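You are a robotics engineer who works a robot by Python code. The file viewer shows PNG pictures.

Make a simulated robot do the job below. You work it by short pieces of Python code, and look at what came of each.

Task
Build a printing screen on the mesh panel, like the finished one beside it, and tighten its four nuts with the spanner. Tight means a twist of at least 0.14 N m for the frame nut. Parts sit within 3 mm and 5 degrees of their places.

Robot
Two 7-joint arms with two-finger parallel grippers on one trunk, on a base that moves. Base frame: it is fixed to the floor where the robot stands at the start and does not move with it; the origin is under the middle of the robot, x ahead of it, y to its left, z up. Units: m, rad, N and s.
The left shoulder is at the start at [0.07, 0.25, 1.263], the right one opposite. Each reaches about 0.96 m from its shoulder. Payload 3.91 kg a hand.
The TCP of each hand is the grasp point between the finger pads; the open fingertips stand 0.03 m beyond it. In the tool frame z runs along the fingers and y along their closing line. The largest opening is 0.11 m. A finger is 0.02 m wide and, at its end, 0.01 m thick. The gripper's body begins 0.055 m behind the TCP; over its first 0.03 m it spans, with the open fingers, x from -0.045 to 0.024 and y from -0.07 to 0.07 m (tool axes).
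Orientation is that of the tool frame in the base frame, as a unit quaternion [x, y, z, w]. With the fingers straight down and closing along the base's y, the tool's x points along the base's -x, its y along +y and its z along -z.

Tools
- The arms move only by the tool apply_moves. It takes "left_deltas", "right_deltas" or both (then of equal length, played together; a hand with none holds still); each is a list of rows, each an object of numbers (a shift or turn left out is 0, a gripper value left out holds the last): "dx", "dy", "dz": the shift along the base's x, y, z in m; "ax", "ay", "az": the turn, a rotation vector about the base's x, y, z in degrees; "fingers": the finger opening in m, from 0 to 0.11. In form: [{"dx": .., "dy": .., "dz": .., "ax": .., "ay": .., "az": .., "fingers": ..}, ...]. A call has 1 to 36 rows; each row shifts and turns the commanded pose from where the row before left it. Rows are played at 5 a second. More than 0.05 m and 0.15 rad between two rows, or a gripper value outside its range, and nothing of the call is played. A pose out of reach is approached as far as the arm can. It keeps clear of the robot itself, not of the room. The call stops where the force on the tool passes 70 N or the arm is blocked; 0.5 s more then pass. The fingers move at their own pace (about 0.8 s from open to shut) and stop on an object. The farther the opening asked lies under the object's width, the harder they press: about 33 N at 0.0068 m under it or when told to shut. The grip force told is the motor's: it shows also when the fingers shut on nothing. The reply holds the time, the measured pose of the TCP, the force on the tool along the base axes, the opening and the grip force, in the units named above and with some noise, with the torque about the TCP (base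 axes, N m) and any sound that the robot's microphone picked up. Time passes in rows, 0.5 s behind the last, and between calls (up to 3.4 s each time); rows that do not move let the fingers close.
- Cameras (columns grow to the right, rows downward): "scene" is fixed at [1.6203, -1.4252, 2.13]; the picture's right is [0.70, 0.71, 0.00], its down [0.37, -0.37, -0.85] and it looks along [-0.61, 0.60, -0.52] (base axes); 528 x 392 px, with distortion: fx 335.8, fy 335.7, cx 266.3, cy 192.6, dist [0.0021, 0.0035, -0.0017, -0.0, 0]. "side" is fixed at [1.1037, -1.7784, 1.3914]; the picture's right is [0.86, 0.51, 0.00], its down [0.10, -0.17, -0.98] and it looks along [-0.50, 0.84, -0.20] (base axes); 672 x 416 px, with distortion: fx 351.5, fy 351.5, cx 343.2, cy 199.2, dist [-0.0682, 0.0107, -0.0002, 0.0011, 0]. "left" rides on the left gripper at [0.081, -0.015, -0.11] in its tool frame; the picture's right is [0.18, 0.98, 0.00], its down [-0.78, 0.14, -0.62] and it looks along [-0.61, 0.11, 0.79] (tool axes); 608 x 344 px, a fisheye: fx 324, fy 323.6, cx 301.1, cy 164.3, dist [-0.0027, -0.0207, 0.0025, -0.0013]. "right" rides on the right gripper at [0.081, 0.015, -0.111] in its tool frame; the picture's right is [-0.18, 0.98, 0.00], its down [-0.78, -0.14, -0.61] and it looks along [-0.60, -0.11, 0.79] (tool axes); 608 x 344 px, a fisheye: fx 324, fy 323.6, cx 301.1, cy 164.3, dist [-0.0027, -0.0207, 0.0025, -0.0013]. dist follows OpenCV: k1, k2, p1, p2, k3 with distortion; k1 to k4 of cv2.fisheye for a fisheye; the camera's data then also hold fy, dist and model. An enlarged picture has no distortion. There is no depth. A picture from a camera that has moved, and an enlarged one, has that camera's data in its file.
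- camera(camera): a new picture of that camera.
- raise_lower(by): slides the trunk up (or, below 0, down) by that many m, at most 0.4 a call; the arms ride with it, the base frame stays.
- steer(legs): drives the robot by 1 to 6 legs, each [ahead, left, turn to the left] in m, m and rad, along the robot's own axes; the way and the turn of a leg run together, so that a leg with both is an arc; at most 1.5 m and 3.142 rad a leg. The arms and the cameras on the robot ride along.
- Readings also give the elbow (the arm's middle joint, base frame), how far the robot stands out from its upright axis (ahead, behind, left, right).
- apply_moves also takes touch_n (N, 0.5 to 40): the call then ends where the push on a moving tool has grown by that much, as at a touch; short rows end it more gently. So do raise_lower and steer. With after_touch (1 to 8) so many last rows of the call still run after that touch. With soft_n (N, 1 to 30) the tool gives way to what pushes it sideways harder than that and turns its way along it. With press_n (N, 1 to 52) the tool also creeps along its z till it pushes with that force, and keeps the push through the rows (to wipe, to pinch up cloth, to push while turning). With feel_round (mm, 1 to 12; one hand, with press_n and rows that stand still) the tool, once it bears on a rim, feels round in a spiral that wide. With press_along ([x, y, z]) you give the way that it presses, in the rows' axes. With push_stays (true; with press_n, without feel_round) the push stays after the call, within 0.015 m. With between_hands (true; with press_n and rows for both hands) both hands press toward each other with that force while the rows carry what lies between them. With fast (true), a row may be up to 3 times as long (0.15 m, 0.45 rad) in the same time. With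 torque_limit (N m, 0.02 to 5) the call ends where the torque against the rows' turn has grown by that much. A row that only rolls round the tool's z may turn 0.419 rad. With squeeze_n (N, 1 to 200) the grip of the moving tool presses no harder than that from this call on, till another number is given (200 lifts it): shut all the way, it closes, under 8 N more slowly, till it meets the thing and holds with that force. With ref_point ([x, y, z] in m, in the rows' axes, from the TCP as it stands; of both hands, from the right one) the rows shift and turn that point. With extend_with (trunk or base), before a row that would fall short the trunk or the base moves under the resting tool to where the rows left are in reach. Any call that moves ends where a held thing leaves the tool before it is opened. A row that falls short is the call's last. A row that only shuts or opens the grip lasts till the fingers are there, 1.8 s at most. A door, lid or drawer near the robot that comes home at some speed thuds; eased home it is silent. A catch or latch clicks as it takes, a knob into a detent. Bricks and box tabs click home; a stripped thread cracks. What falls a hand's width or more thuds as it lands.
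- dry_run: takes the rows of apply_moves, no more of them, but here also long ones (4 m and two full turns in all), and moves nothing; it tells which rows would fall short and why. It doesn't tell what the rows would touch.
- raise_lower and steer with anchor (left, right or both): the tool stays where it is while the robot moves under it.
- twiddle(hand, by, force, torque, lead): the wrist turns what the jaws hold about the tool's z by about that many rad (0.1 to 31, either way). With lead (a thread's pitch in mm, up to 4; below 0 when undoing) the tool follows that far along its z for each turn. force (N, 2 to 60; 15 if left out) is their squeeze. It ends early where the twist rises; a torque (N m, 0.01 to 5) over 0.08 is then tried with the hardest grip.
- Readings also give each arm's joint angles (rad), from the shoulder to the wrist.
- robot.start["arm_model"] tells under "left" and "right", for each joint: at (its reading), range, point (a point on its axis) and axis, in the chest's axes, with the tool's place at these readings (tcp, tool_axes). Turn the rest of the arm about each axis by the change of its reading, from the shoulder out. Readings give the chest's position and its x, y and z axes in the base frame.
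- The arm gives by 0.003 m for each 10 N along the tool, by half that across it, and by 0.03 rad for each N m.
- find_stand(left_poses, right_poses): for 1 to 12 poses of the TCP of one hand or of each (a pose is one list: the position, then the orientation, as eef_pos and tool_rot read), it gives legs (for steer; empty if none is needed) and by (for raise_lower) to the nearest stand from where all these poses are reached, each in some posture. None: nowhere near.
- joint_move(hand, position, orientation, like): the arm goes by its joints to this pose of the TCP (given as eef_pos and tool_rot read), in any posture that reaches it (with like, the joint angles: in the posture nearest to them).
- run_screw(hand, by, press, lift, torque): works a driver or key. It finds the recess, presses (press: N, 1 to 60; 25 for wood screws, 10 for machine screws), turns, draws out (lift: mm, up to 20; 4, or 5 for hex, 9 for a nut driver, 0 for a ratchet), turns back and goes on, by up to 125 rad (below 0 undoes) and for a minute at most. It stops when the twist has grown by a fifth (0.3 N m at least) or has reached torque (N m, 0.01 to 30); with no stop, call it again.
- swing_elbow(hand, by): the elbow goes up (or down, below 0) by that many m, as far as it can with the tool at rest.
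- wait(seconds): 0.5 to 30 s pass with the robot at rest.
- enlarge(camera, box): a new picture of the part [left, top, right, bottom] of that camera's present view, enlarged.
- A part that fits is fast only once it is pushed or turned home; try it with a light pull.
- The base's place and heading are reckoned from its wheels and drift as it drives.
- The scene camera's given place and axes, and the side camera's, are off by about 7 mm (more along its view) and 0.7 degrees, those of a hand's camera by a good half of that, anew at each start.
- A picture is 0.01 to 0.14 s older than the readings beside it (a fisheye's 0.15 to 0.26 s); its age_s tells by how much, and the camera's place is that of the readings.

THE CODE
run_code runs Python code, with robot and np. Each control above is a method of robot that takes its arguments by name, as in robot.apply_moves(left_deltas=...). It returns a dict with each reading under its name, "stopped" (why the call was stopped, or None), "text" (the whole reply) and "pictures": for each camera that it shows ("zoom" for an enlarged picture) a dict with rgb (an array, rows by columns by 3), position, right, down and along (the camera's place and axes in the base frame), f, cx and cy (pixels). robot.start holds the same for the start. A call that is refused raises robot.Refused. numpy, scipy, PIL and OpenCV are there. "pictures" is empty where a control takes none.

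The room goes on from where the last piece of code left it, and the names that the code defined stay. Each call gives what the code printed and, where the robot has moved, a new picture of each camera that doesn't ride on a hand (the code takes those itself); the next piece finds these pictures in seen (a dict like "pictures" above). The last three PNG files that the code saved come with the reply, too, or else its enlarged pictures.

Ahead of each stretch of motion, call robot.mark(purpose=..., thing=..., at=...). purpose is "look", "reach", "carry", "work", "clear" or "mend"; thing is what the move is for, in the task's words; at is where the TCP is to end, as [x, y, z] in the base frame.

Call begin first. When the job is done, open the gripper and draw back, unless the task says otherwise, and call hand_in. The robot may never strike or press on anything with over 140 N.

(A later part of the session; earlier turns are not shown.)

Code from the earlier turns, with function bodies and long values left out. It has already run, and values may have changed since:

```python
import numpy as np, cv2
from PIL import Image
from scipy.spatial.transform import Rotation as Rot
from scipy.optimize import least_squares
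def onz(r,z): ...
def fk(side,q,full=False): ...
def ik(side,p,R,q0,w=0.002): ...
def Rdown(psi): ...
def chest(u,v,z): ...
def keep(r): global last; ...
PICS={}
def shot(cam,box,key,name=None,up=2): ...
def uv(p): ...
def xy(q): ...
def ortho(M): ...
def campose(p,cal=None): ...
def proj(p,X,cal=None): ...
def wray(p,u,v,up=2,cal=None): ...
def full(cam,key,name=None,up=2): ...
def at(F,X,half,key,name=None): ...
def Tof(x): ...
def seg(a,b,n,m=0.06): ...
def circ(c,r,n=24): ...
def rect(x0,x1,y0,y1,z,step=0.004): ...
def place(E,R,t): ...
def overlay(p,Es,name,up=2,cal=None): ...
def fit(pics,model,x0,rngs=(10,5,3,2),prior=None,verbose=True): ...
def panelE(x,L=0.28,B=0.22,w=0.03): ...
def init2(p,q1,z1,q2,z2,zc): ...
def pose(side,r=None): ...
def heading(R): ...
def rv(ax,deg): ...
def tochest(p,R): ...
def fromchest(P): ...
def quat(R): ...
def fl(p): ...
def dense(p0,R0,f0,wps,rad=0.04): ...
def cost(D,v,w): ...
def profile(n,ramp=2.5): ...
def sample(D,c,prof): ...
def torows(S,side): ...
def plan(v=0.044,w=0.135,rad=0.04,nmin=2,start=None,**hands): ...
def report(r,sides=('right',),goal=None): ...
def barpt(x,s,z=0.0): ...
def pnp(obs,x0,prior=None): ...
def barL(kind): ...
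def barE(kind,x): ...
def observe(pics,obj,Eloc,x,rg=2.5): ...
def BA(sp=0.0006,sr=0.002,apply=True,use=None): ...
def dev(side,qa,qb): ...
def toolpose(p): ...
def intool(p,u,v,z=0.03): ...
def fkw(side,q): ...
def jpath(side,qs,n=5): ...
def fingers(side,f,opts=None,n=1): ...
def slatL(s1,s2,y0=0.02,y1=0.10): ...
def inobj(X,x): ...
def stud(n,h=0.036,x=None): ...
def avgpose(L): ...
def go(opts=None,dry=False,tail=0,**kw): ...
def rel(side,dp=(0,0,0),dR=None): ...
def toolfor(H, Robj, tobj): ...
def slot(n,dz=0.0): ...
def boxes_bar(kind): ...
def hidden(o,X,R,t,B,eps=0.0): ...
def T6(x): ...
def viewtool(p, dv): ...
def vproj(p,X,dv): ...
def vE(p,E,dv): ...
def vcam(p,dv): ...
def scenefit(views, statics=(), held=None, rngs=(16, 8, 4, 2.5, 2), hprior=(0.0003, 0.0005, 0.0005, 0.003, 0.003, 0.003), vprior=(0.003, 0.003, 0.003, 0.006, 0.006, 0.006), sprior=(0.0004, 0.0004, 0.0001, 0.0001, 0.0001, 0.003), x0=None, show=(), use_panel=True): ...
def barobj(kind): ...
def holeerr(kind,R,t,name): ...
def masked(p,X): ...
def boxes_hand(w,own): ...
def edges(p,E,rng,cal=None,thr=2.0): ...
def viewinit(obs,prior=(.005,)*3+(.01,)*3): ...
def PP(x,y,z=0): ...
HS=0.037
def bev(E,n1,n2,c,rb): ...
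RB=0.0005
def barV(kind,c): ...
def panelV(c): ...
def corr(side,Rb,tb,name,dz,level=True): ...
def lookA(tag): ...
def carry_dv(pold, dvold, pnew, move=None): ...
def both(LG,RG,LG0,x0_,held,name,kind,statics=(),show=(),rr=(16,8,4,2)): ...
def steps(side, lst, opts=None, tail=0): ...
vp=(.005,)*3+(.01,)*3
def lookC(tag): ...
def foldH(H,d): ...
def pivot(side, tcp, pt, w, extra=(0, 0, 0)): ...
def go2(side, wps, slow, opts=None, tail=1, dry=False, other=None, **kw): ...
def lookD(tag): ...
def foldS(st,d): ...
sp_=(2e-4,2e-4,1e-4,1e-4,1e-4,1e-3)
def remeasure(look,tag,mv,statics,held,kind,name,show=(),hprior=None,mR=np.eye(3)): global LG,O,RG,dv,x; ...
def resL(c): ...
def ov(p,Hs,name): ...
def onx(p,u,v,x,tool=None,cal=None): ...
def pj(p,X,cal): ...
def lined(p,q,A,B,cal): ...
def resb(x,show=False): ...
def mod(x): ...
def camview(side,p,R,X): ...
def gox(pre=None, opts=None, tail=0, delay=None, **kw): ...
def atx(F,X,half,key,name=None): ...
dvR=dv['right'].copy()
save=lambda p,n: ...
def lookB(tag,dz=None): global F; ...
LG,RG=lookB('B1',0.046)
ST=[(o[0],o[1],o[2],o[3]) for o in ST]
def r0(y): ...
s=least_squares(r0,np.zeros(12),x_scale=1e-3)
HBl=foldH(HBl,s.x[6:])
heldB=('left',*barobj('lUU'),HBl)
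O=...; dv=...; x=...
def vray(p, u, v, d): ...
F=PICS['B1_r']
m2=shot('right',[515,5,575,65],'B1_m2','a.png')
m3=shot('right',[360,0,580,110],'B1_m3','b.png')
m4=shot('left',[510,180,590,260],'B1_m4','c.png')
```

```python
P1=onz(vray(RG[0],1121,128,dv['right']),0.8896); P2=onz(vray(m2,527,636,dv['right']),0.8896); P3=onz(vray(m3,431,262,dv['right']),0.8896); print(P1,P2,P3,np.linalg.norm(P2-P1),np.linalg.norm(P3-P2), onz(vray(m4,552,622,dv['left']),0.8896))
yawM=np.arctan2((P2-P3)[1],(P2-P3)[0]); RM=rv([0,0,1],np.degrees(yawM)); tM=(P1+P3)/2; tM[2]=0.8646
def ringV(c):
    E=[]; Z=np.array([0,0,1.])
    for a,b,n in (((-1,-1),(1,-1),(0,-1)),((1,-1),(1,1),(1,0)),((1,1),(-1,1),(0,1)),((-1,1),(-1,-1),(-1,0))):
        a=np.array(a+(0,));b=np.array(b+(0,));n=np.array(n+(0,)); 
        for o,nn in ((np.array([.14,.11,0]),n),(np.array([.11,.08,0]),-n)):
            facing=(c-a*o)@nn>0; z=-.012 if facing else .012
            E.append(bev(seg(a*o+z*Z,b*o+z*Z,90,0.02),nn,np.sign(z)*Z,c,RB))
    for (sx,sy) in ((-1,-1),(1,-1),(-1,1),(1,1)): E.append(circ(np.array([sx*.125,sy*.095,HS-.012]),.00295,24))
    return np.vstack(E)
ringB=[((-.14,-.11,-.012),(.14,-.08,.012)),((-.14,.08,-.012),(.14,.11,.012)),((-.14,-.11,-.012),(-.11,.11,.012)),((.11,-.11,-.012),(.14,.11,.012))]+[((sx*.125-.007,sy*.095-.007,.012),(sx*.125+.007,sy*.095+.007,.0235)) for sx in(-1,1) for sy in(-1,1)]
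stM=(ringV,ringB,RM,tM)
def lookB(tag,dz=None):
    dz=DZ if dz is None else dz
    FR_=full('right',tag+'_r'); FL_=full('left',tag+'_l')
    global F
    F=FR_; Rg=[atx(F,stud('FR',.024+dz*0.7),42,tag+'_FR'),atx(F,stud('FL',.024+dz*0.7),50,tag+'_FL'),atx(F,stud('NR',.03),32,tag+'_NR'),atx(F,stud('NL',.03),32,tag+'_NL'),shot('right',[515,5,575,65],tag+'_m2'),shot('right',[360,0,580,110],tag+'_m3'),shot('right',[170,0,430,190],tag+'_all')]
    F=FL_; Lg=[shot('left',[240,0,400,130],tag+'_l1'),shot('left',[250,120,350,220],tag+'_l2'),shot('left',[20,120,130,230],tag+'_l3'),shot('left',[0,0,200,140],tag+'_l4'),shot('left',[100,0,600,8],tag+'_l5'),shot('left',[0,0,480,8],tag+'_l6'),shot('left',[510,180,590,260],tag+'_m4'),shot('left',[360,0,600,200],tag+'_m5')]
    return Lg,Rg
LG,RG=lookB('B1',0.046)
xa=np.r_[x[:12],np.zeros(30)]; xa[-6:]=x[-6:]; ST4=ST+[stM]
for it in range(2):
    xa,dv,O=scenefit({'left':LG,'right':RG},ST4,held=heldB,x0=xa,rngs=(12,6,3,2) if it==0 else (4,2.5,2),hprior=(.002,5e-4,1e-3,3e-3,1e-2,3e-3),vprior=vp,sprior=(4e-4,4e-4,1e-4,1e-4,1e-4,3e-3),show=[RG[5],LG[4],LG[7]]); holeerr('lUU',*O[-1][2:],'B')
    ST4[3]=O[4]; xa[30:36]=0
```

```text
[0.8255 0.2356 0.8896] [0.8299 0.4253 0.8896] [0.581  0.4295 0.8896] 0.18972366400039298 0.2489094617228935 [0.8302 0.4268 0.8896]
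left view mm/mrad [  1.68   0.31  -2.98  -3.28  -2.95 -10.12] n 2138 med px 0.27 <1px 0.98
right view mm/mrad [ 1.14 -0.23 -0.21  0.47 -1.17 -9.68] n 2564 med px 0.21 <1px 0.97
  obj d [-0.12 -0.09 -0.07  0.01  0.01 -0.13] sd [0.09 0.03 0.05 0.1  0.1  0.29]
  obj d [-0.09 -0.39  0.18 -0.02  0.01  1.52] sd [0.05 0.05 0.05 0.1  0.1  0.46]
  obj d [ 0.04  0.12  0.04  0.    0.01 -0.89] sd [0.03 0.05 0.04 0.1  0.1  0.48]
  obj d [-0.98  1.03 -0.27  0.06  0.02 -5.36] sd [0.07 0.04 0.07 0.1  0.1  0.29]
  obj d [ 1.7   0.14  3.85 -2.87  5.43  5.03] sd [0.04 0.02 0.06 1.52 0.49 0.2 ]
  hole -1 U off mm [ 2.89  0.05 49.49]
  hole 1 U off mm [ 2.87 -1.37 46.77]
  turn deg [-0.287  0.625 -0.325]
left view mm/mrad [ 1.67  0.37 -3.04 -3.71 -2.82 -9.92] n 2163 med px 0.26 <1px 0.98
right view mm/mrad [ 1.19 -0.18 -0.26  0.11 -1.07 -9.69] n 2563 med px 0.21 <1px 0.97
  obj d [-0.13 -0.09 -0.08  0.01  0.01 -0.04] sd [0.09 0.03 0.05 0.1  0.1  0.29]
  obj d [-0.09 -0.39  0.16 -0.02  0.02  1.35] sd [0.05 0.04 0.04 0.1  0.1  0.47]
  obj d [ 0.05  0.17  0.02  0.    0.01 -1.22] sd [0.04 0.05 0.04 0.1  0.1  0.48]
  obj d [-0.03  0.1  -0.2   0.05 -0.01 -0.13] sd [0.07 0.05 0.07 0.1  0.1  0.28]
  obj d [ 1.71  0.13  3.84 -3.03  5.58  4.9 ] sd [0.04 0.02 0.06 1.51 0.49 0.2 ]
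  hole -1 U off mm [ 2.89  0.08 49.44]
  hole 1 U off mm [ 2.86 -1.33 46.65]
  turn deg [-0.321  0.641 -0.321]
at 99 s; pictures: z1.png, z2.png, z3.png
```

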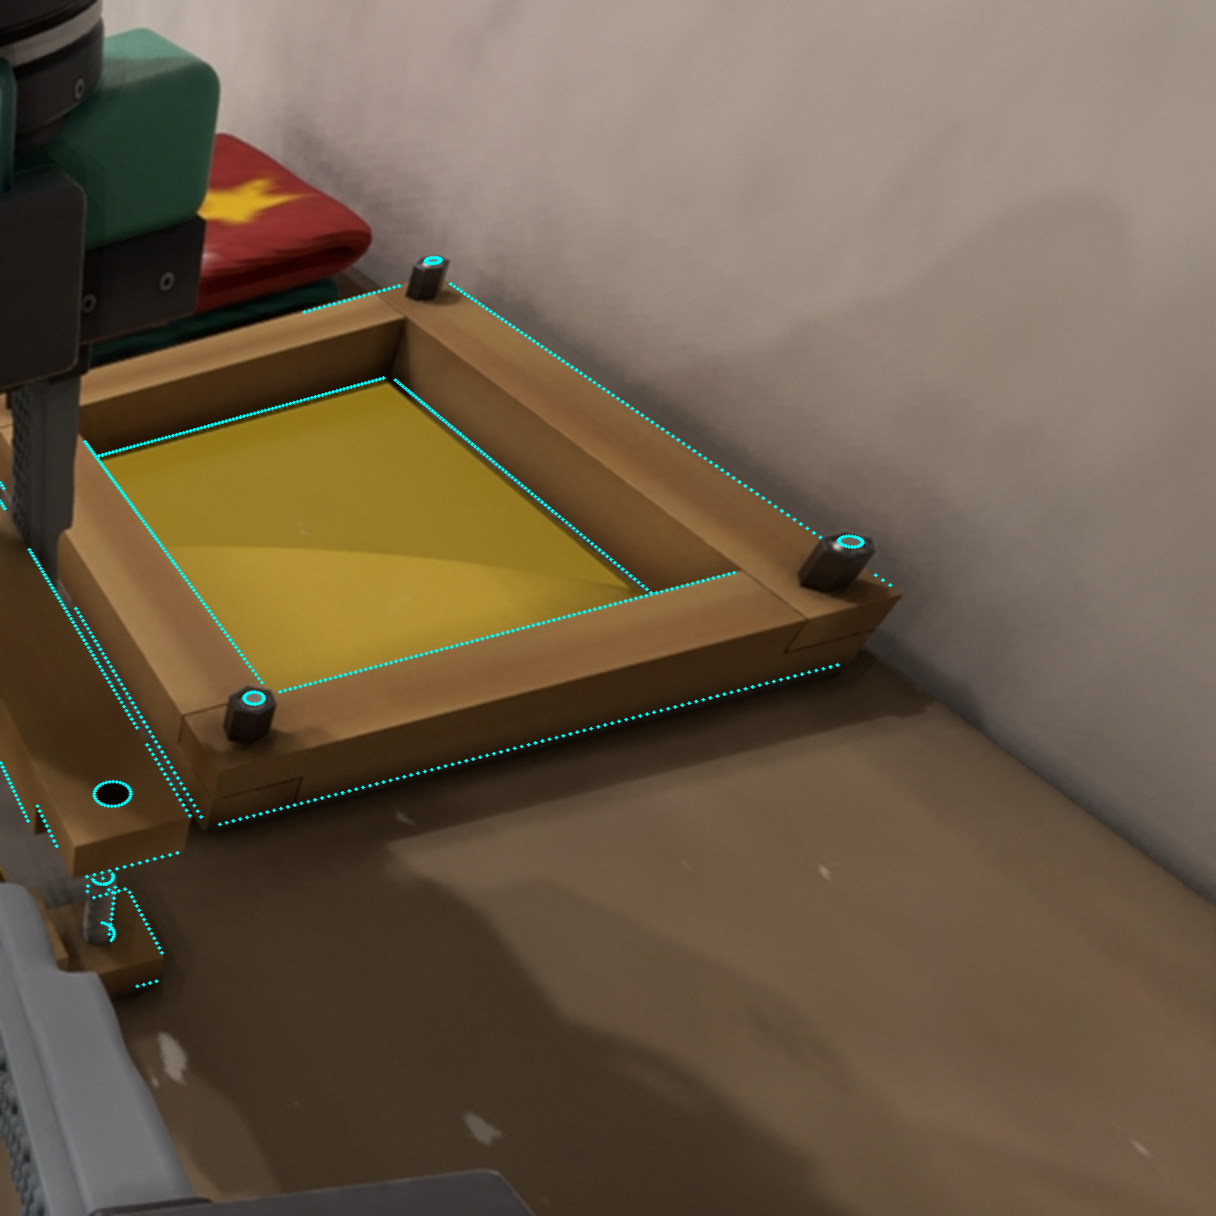

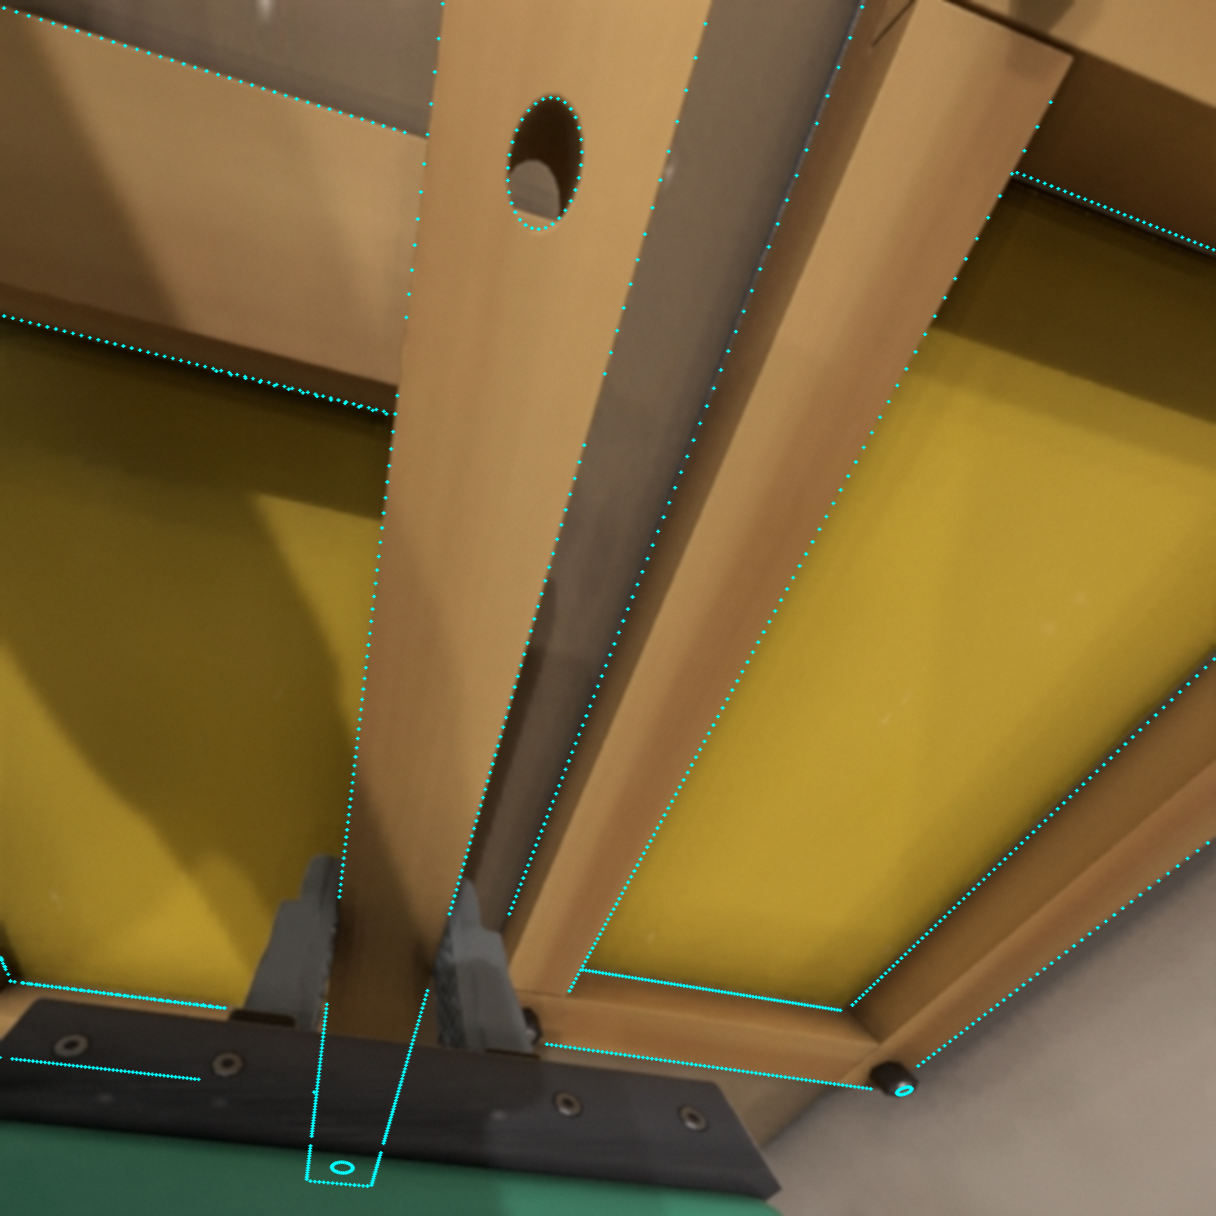

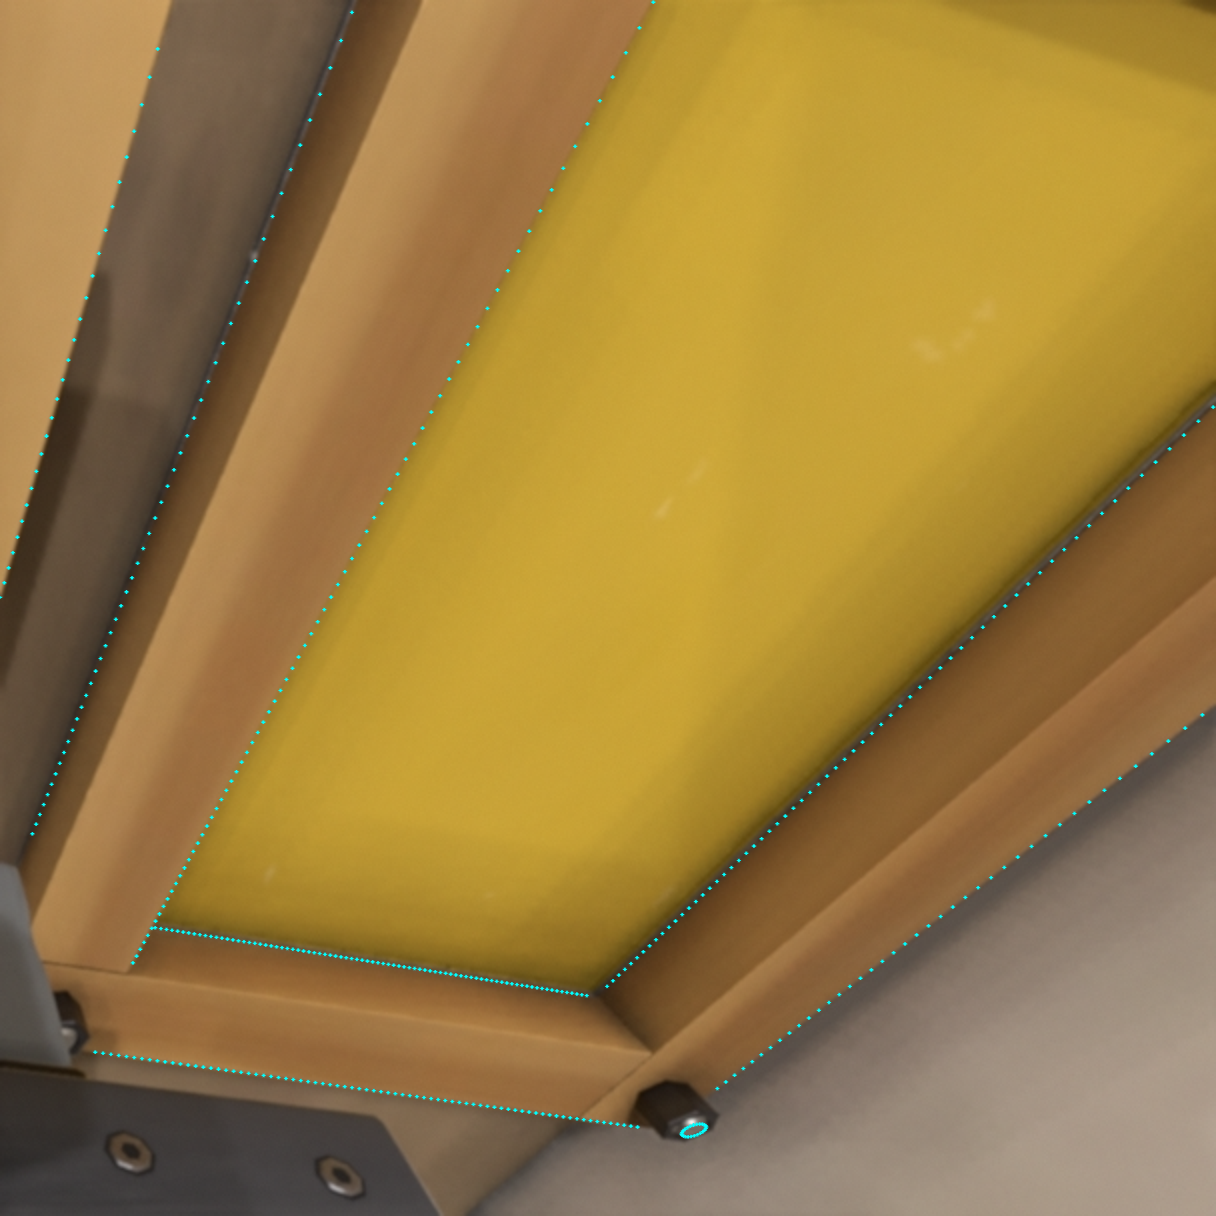

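```python
HBl=foldH(HBl,xa[-6:]); heldB=('left',*barobj('lUU'),HBl); ST4=[O[1],O[2],O[3],O[4]]; x=np.r_[xa[:12],np.zeros(30)]; print(HBl[1]*1e3)
wdeg=np.array([0.3,-0.62,0.37]); mv=np.array([-0.0029+0.0002,0.0008,-0.0195])
fr=[0.3,0.3,0.2,0.12,0.08]
steps('left',[(*(mv*f),wdeg*f) for f in fr],opts=dict(touch_n=3),tail=2)
DZ=0.0285
remeasure(lookB,'B2',mv,ST4,heldB,'lUU','B',show=['R0','L4'],mR=Rot.from_rotvec(np.radians(wdeg)).as_matrix())
```

```text
[-1.9737  0.1211 13.6798]
left [0.7526 0.1643 0.9088] hd -179.82 zax [ 0.0152  0.008  -0.9999] F [-0.5 -0.7 -0.4] T [ 0.01 -0.03 -0.01] w 0.0292 g 32.8  err mm [0.7859 0.104  0.2196] deg [ 0.1558 -0.2542  0.0737] 
   q [1.058, 0.117, -1.211, 1.286, 0.998, -1.658, -0.536] elb [ 0.4418 -0.0485  1.0742]
  t 100.3 chest z 1.2638 {'stopped': None, 'left_mean force': [-0.04, -0.35, 0.09], 'right_mean force': [-0.06, -0.03, -0.12], "left joints allow a turn about the tool's z of": [2.443, -4.014]}
left view mm/mrad [  2.43   0.79  -2.07  -2.17  -4.   -10.69] n 1822 med px 0.26 <1px 0.99
right view mm/mrad [ 1.26 -0.07  0.36 -0.44 -3.02 -9.91] n 918 med px 0.22 <1px 1.0
  obj d [ 0.36 -0.17 -0.09  0.01 -0.02 -0.67] sd [0.12 0.07 0.06 0.1  0.1  0.48]
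  obj d [ 0.07 -0.43  0.11 -0.01 -0.01 -0.16] sd [0.13 0.09 0.08 0.1  0.1  0.52]
  obj d [ 0.07  0.03 -0.01  0.    0.   -0.18] sd [0.08 0.1  0.06 0.1  0.1  0.74]
  obj d [-0.53  0.31 -0.24  0.04  0.04 -1.11] sd [0.13 0.09 0.09 0.1  0.1  0.56]
  obj d [ 0.01  0.02  0.22 -0.06 -2.19 -0.16] sd [0.05 0.02 0.08 0.98 0.91 0.25]
left view mm/mrad [  2.51   0.68  -2.15  -2.03  -4.24 -10.52] n 1851 med px 0.27 <1px 0.99
right view mm/mrad [ 1.12 -0.07 -0.08 -0.3  -1.58 -9.34] n 2250 med px 0.23 <1px 0.97
  obj d [ 0.14 -0.01  0.04  0.01 -0.   -0.17] sd [0.09 0.03 0.04 0.1  0.1  0.28]
  obj d [ 0.14 -0.55  0.13 -0.01 -0.01 -0.03] sd [0.06 0.07 0.05 0.1  0.1  0.43]
  obj d [ 0.   -0.06  0.03  0.    0.01 -0.03] sd [0.04 0.06 0.05 0.1  0.1  0.51]
  obj d [-0.4   0.22 -0.32  0.03  0.03 -0.8 ] sd [0.08 0.06 0.07 0.1  0.1  0.35]
  obj d [-0.02  0.01  0.2  -0.26 -2.84 -0.35] sd [0.04 0.02 0.06 0.88 0.53 0.21]
  hole -1 U off mm [ 0.77 -0.77 28.59]
  hole 1 U off mm [ 0.77 -0.4  29.96]
  turn deg [ 0.127 -0.314  0.085]
left moved [ -2.2781  -0.0962 -19.0022] right moved [-0.0631  0.107   0.1735]
at 100 s; pictures: scene, side, z1.png, z2.png
```

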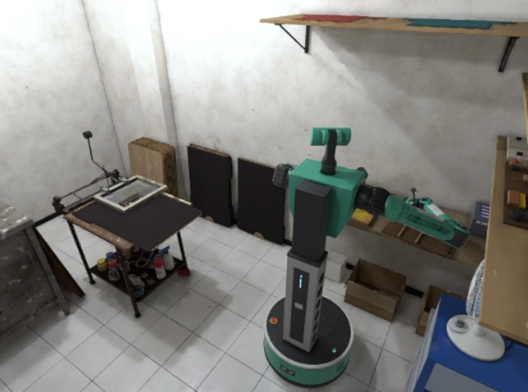

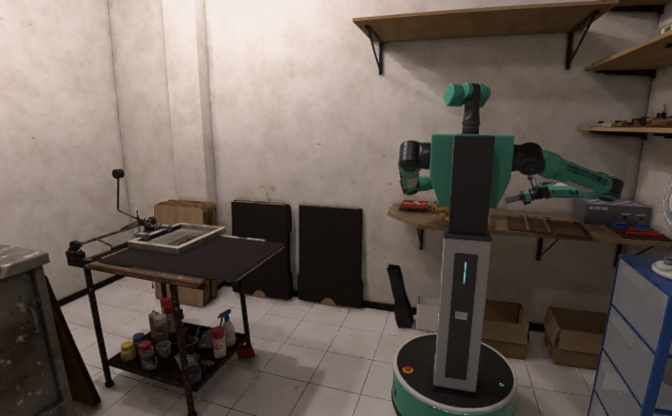

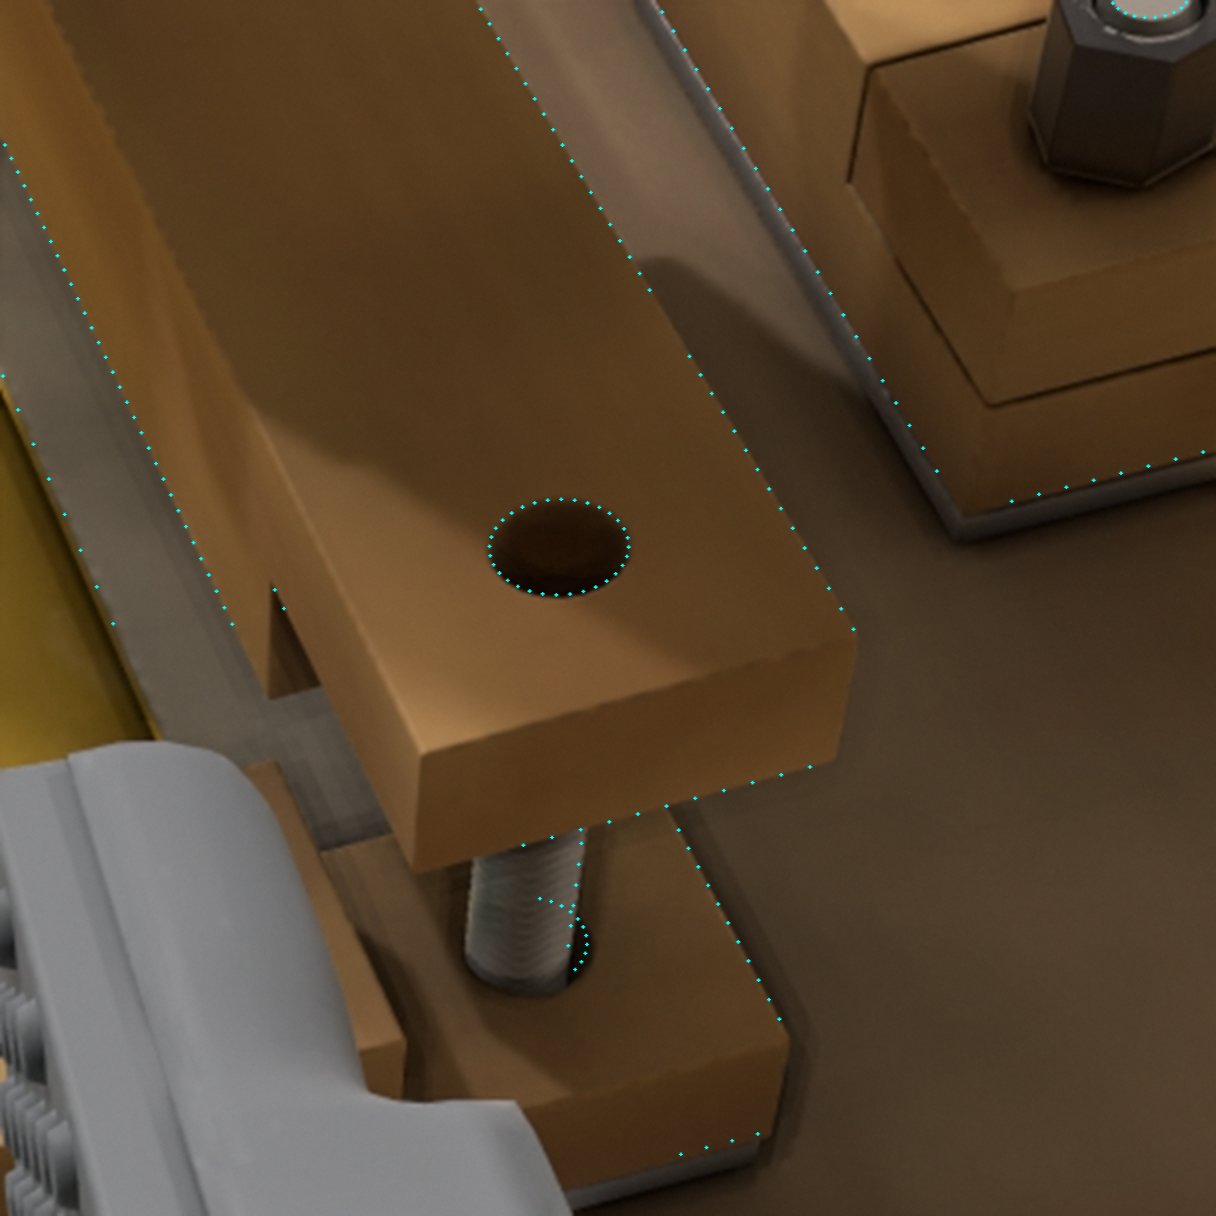

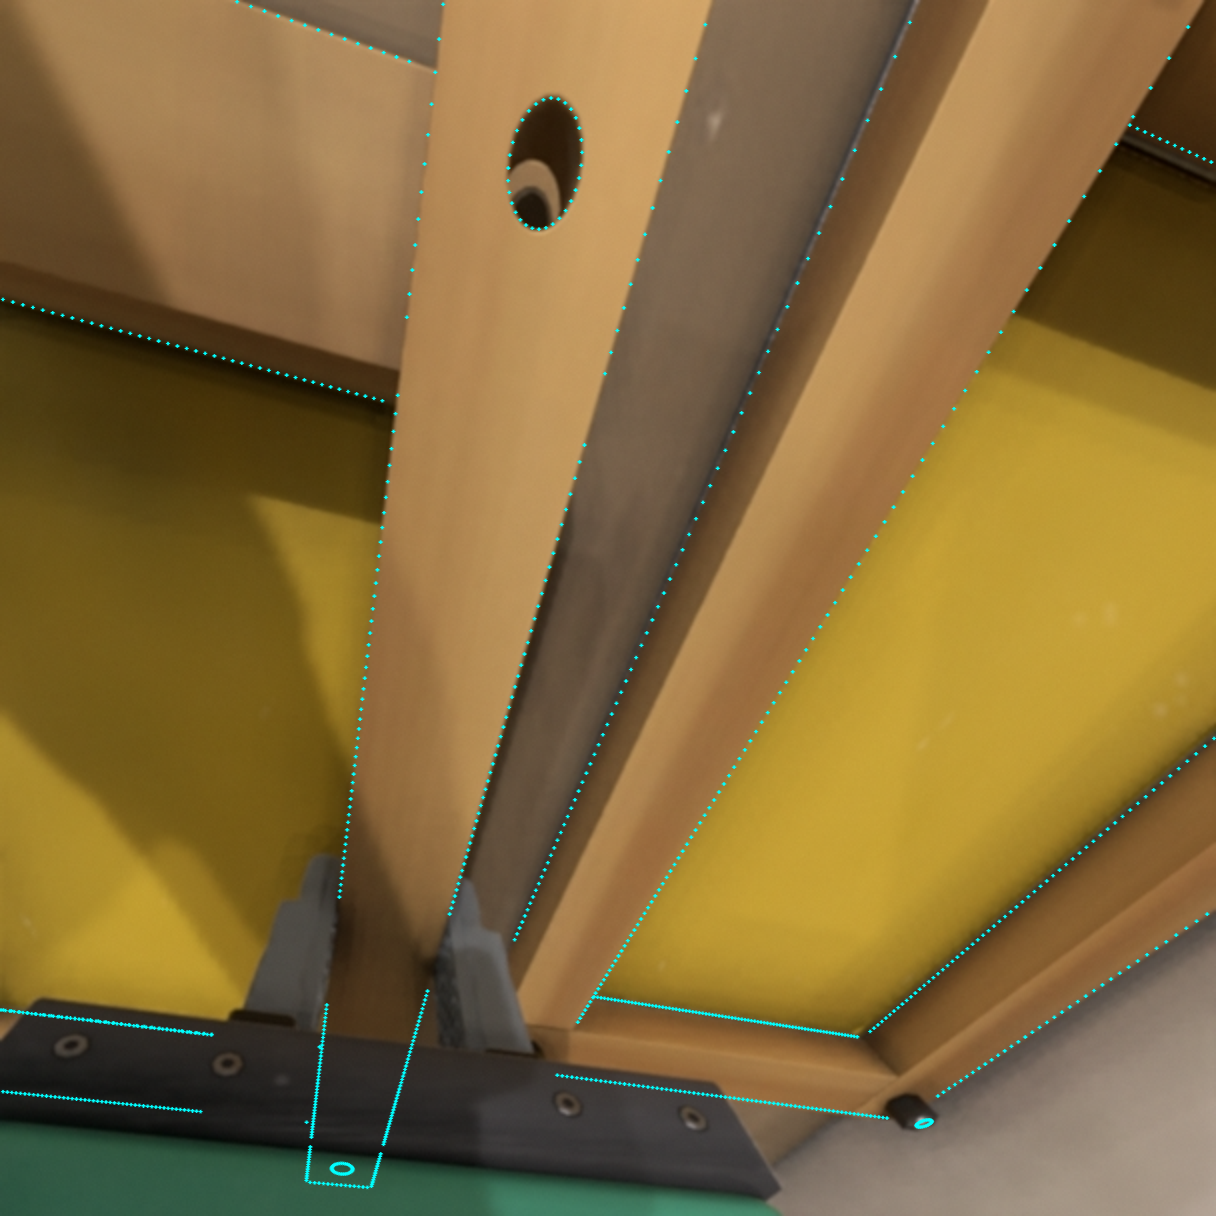

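```python
p=LG[4]; Rb,tb=O[-1][2:]
im=cv2.resize(p['rgb'][30:130,222:322],(1200,1200),interpolation=cv2.INTER_CUBIC)
def dr(X,col):
    for q in (proj(p,vproj(p,X,dv['left']))-[222,30]+.5)*12-.5: cv2.circle(im,(int(q[0]),int(q[1])),3,col,-1)
dr(place(circ((-.125,0,.012),.0046,48),Rb,tb)[:,:3],(0,255,255)); dr(place(circ((-.125,0,0),.0046,48),Rb,tb)[:,:3],(0,255,0))
dr(circ(stud('FL',.037),.00295,48)[:,:3],(255,0,0)); dr(circ(stud('FL',.036),.004,48)[:,:3],(255,0,255))
Image.fromarray(im).save('a.png')
```

```text
at 100 s; pictures: a.png
```

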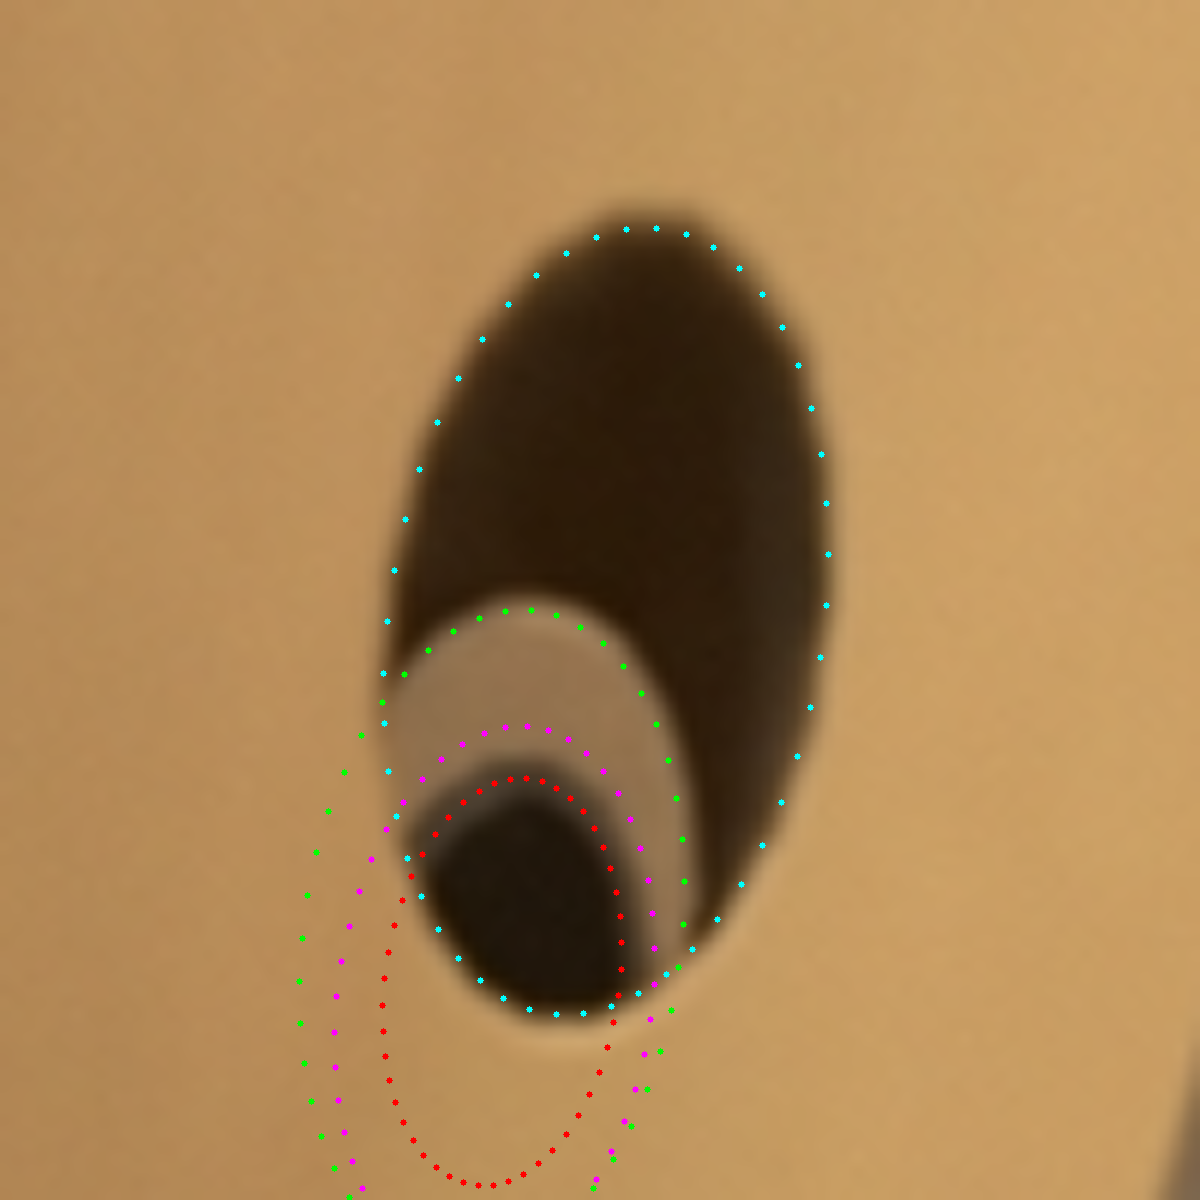

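```python
lst=[(-0.0003,0.0005,-0.0008,(0,0.12,0)),(-0.0002,0.0003,-0.001,(0,0.1,0))]+[(0,0,-0.0015)]*4+[(0,0,-0.003)]*5+[(0,0,-0.0025),(0,0,-0.0015),(0,0,-0.001)]
print(sum(s[2] for s in lst))
r=steps('left',lst,opts=dict(touch_n=2.5),tail=2)
F=full('right','B3_r'); atx(F,stud('FR',.024),36,'B3_FR','a.png'); atx(F,stud('FL',.024),50,'B3_FL','b.png'); shot('left',[100,0,600,8],'B3_l5','c.png')
```

```text
-0.027800000000000002
left [0.7541 0.1644 0.8898] hd -179.82 zax [ 0.0087  0.0049 -0.9999] F [-0.1 -1.  -0.5] T [ 0.    0.04 -0.03] w 0.0292 g 32.7  err mm [ 2.8654 -0.6234  9.0196] deg [-0.0242 -0.1023  0.0738] 
   q [1.038, 0.108, -1.223, 1.251, 0.979, -1.628, -0.552] elb [ 0.4408 -0.049   1.0673]
  t 103.3 chest z 1.2637 {'stopped': "stopped in row 12 (left hand): the force on the tool changed by as much as was asked; the commanded pose now lies on the row's line, as far along as the tool got", "left joints allow a turn about the tool's z of": [2.443, -4.014], 'stopped in row 12 (left hand)': "the force on the tool changed by as much as was asked; the commanded pose now lies on the row's line, as far along as the tool got"}
at 103 s; pictures: scene, side, a.png, b.png, c.png
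```

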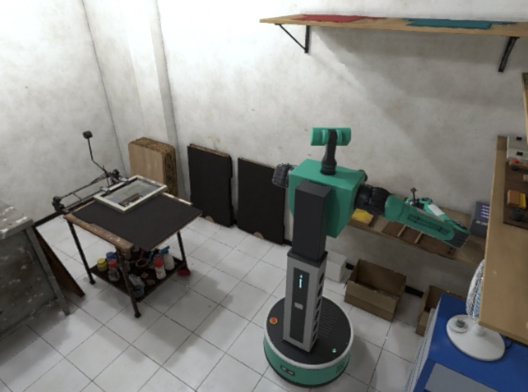

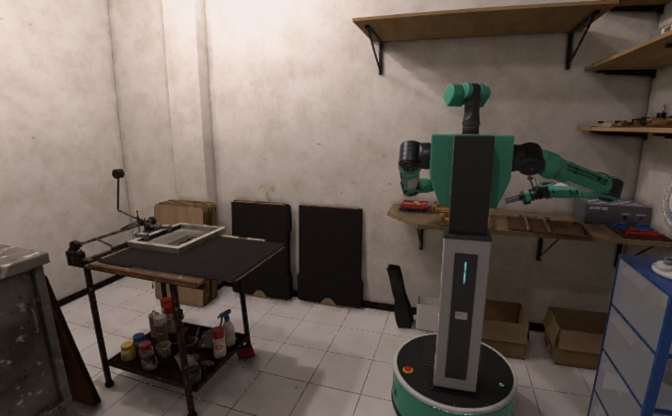

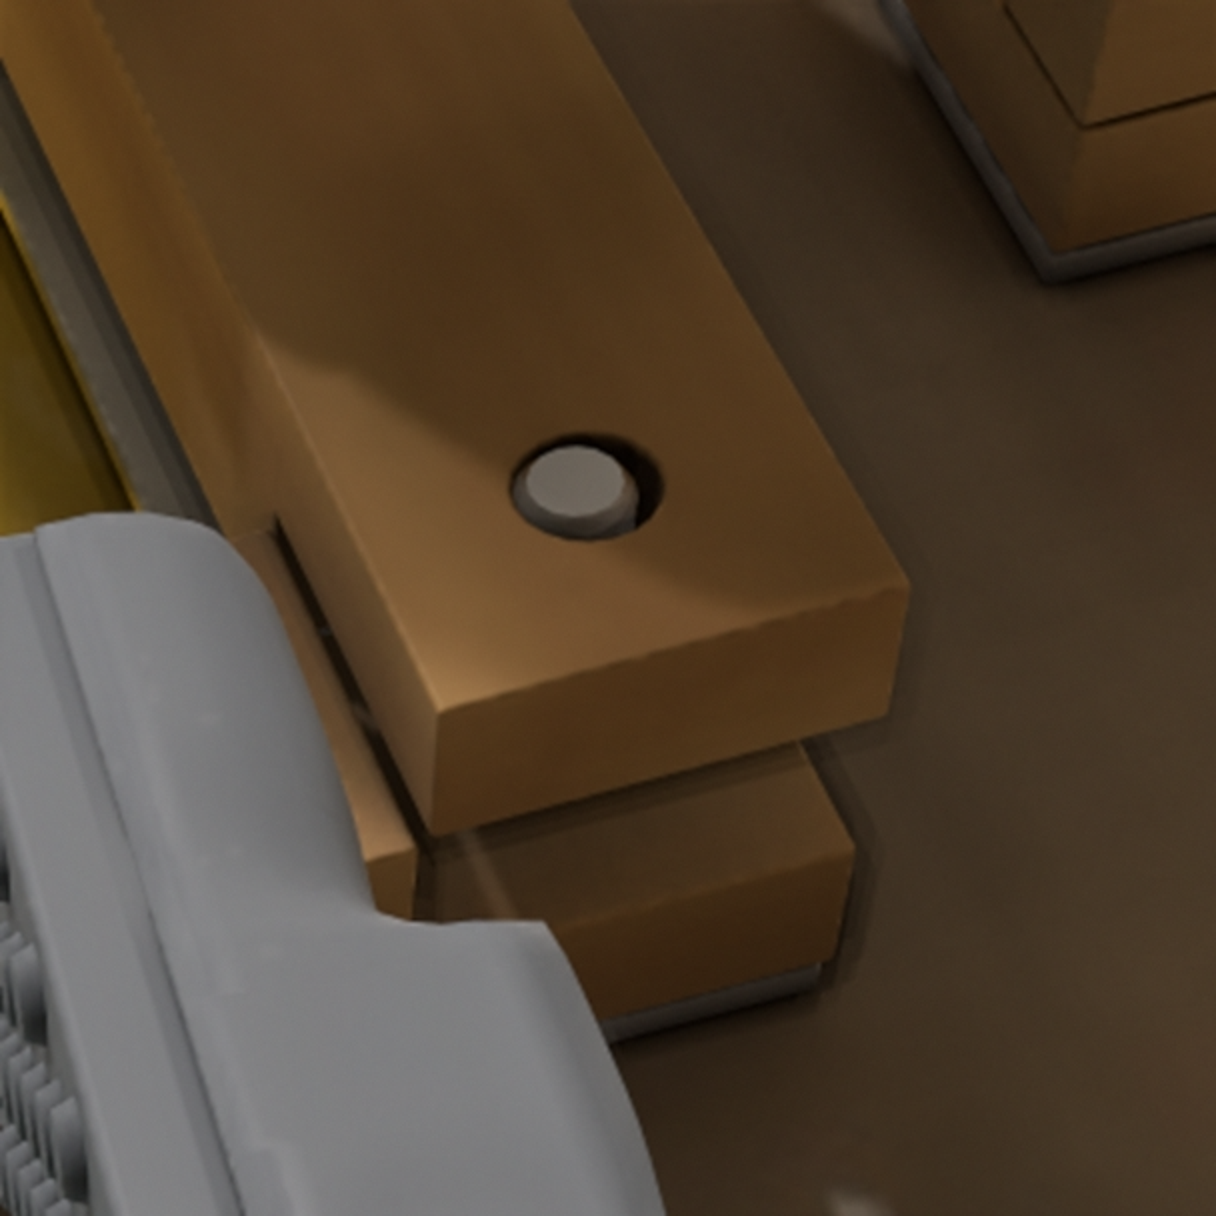

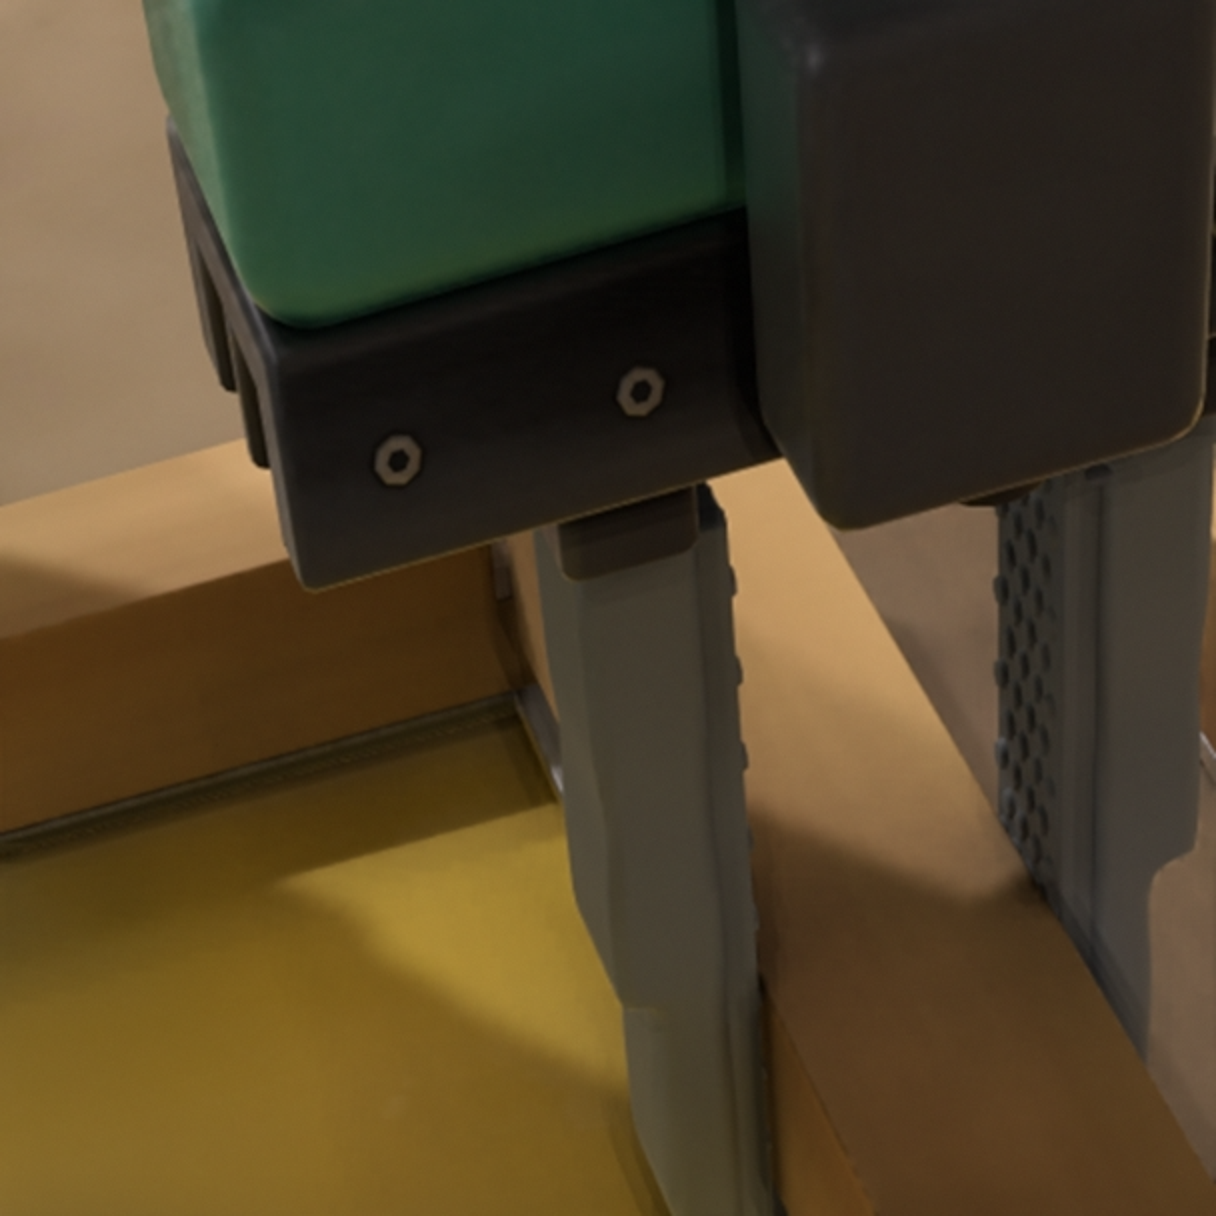

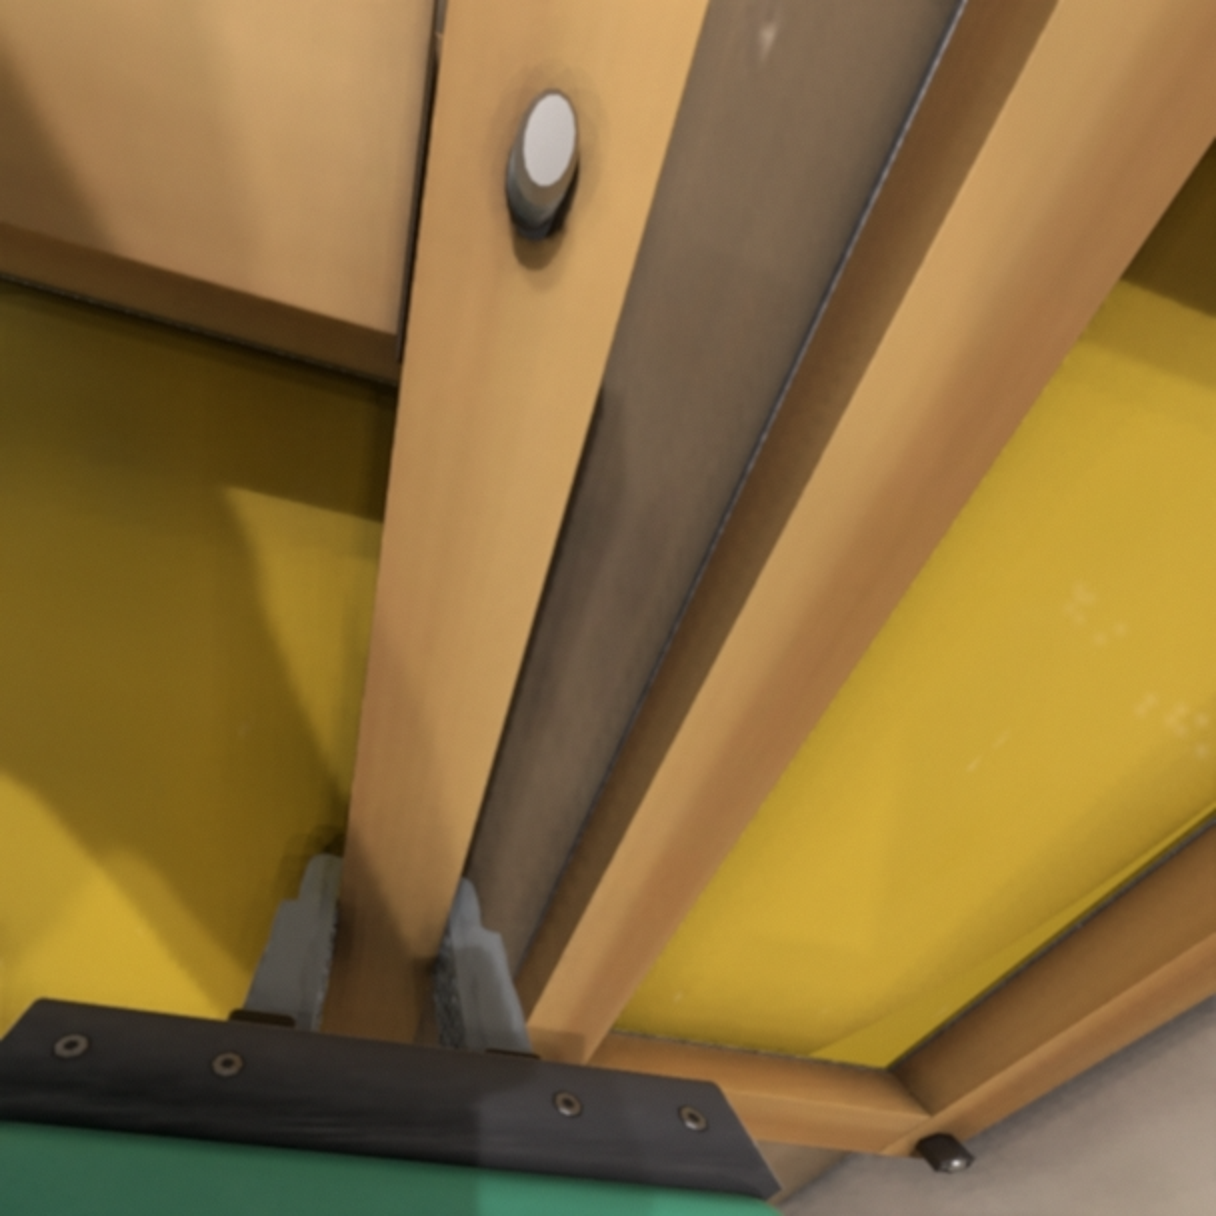

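```python
HBl=foldH(HBl,x[-6:]); heldB=('left',*barobj('lUU'),HBl); x[-6:]=0; DZ=0.011
remeasure(lookB,'B3',np.array([0,0.0008,-0.019]),ST4,heldB,'lUU','B',show=['R0'],hprior=(3e-4,3e-4,5e-4,1e-3,1.5e-2,1e-3))
for n,o in zip('ACD',O[1:4]):
    Rs,ts=slot(n); Lh=.125 if n=='A' else .095
    print(n,[((o[2]@np.array([s*Lh,0,0])+o[3]-Rs@np.array([s*Lh,0,0])-ts)*1e3).round(2) for s in (-1,1)])
F=PICS['B3_r']; atx(F,PP(.11,.085,.015),16,'B3_sh','a.png')
```

```text
left view mm/mrad [ 1.75  0.19 -1.77 -2.96 -6.32 -7.61] n 1677 med px 0.22 <1px 0.98
right view mm/mrad [ 1.27  0.18 -0.01 -0.37 -2.77 -9.2 ] n 845 med px 0.24 <1px 0.98
  obj d [ 0.31 -0.17 -0.01  0.01 -0.02 -0.34] sd [0.12 0.07 0.06 0.1  0.1  0.47]
  obj d [-0.1  -0.13 -0.02 -0.    0.   -0.76] sd [0.13 0.05 0.08 0.1  0.1  0.78]
  obj d [ 0.06 -0.12 -0.01  0.    0.    0.09] sd [0.08 0.08 0.05 0.1  0.1  0.72]
  obj d [-1.09  0.12 -0.18  0.08  0.03  0.22] sd [0.08 0.06 0.09 0.1  0.1  0.46]
  obj d [  0.46   0.04   0.04  -0.15 -21.11  -1.85] sd [0.06 0.02 0.09 0.99 0.91 0.26]
left view mm/mrad [ 1.76  0.16 -1.8  -3.01 -6.15 -7.57] n 1770 med px 0.24 <1px 0.99
right view mm/mrad [ 1.17  0.18 -0.37 -0.43 -1.48 -8.95] n 2043 med px 0.23 <1px 0.97
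  obj d [ 0.1  -0.    0.11  0.01 -0.01  0.08] sd [0.08 0.03 0.04 0.1  0.1  0.29]
  obj d [-0.04 -0.02 -0.01 -0.01 -0.01 -2.12] sd [0.06 0.04 0.05 0.1  0.1  0.48]
  obj d [-0.03 -0.2   0.01  0.    0.01  0.29] sd [0.04 0.06 0.04 0.1  0.1  0.5 ]
  obj d [-0.59  0.13 -0.23  0.1   0.03 -0.21] sd [0.05 0.04 0.07 0.1  0.1  0.3 ]
  obj d [  0.45  -0.02   0.12  -0.61 -22.21  -2.58] sd [0.05 0.02 0.07 0.93 0.5  0.21]
  hole -1 U off mm [0.77 0.82 6.46]
  hole 1 U off mm [ 0.69  0.89 12.64]
  turn deg [ 0.017 -1.417  0.018]
left moved [ -0.444    1.4797 -19.8454] right moved [ 0.0213  0.234  -0.2671]
A [array([-0.57, -0.81, -0.17]), array([-0.57,  0.  , -0.17])]
C [array([-0.24, -0.6 , -0.07]), array([ 0.01, -0.6 , -0.06])]
D [array([-0.12,  0.75,  0.02]), array([-0.61,  0.76,  0.02])]
at 103 s; pictures: z1.png, a.png
```

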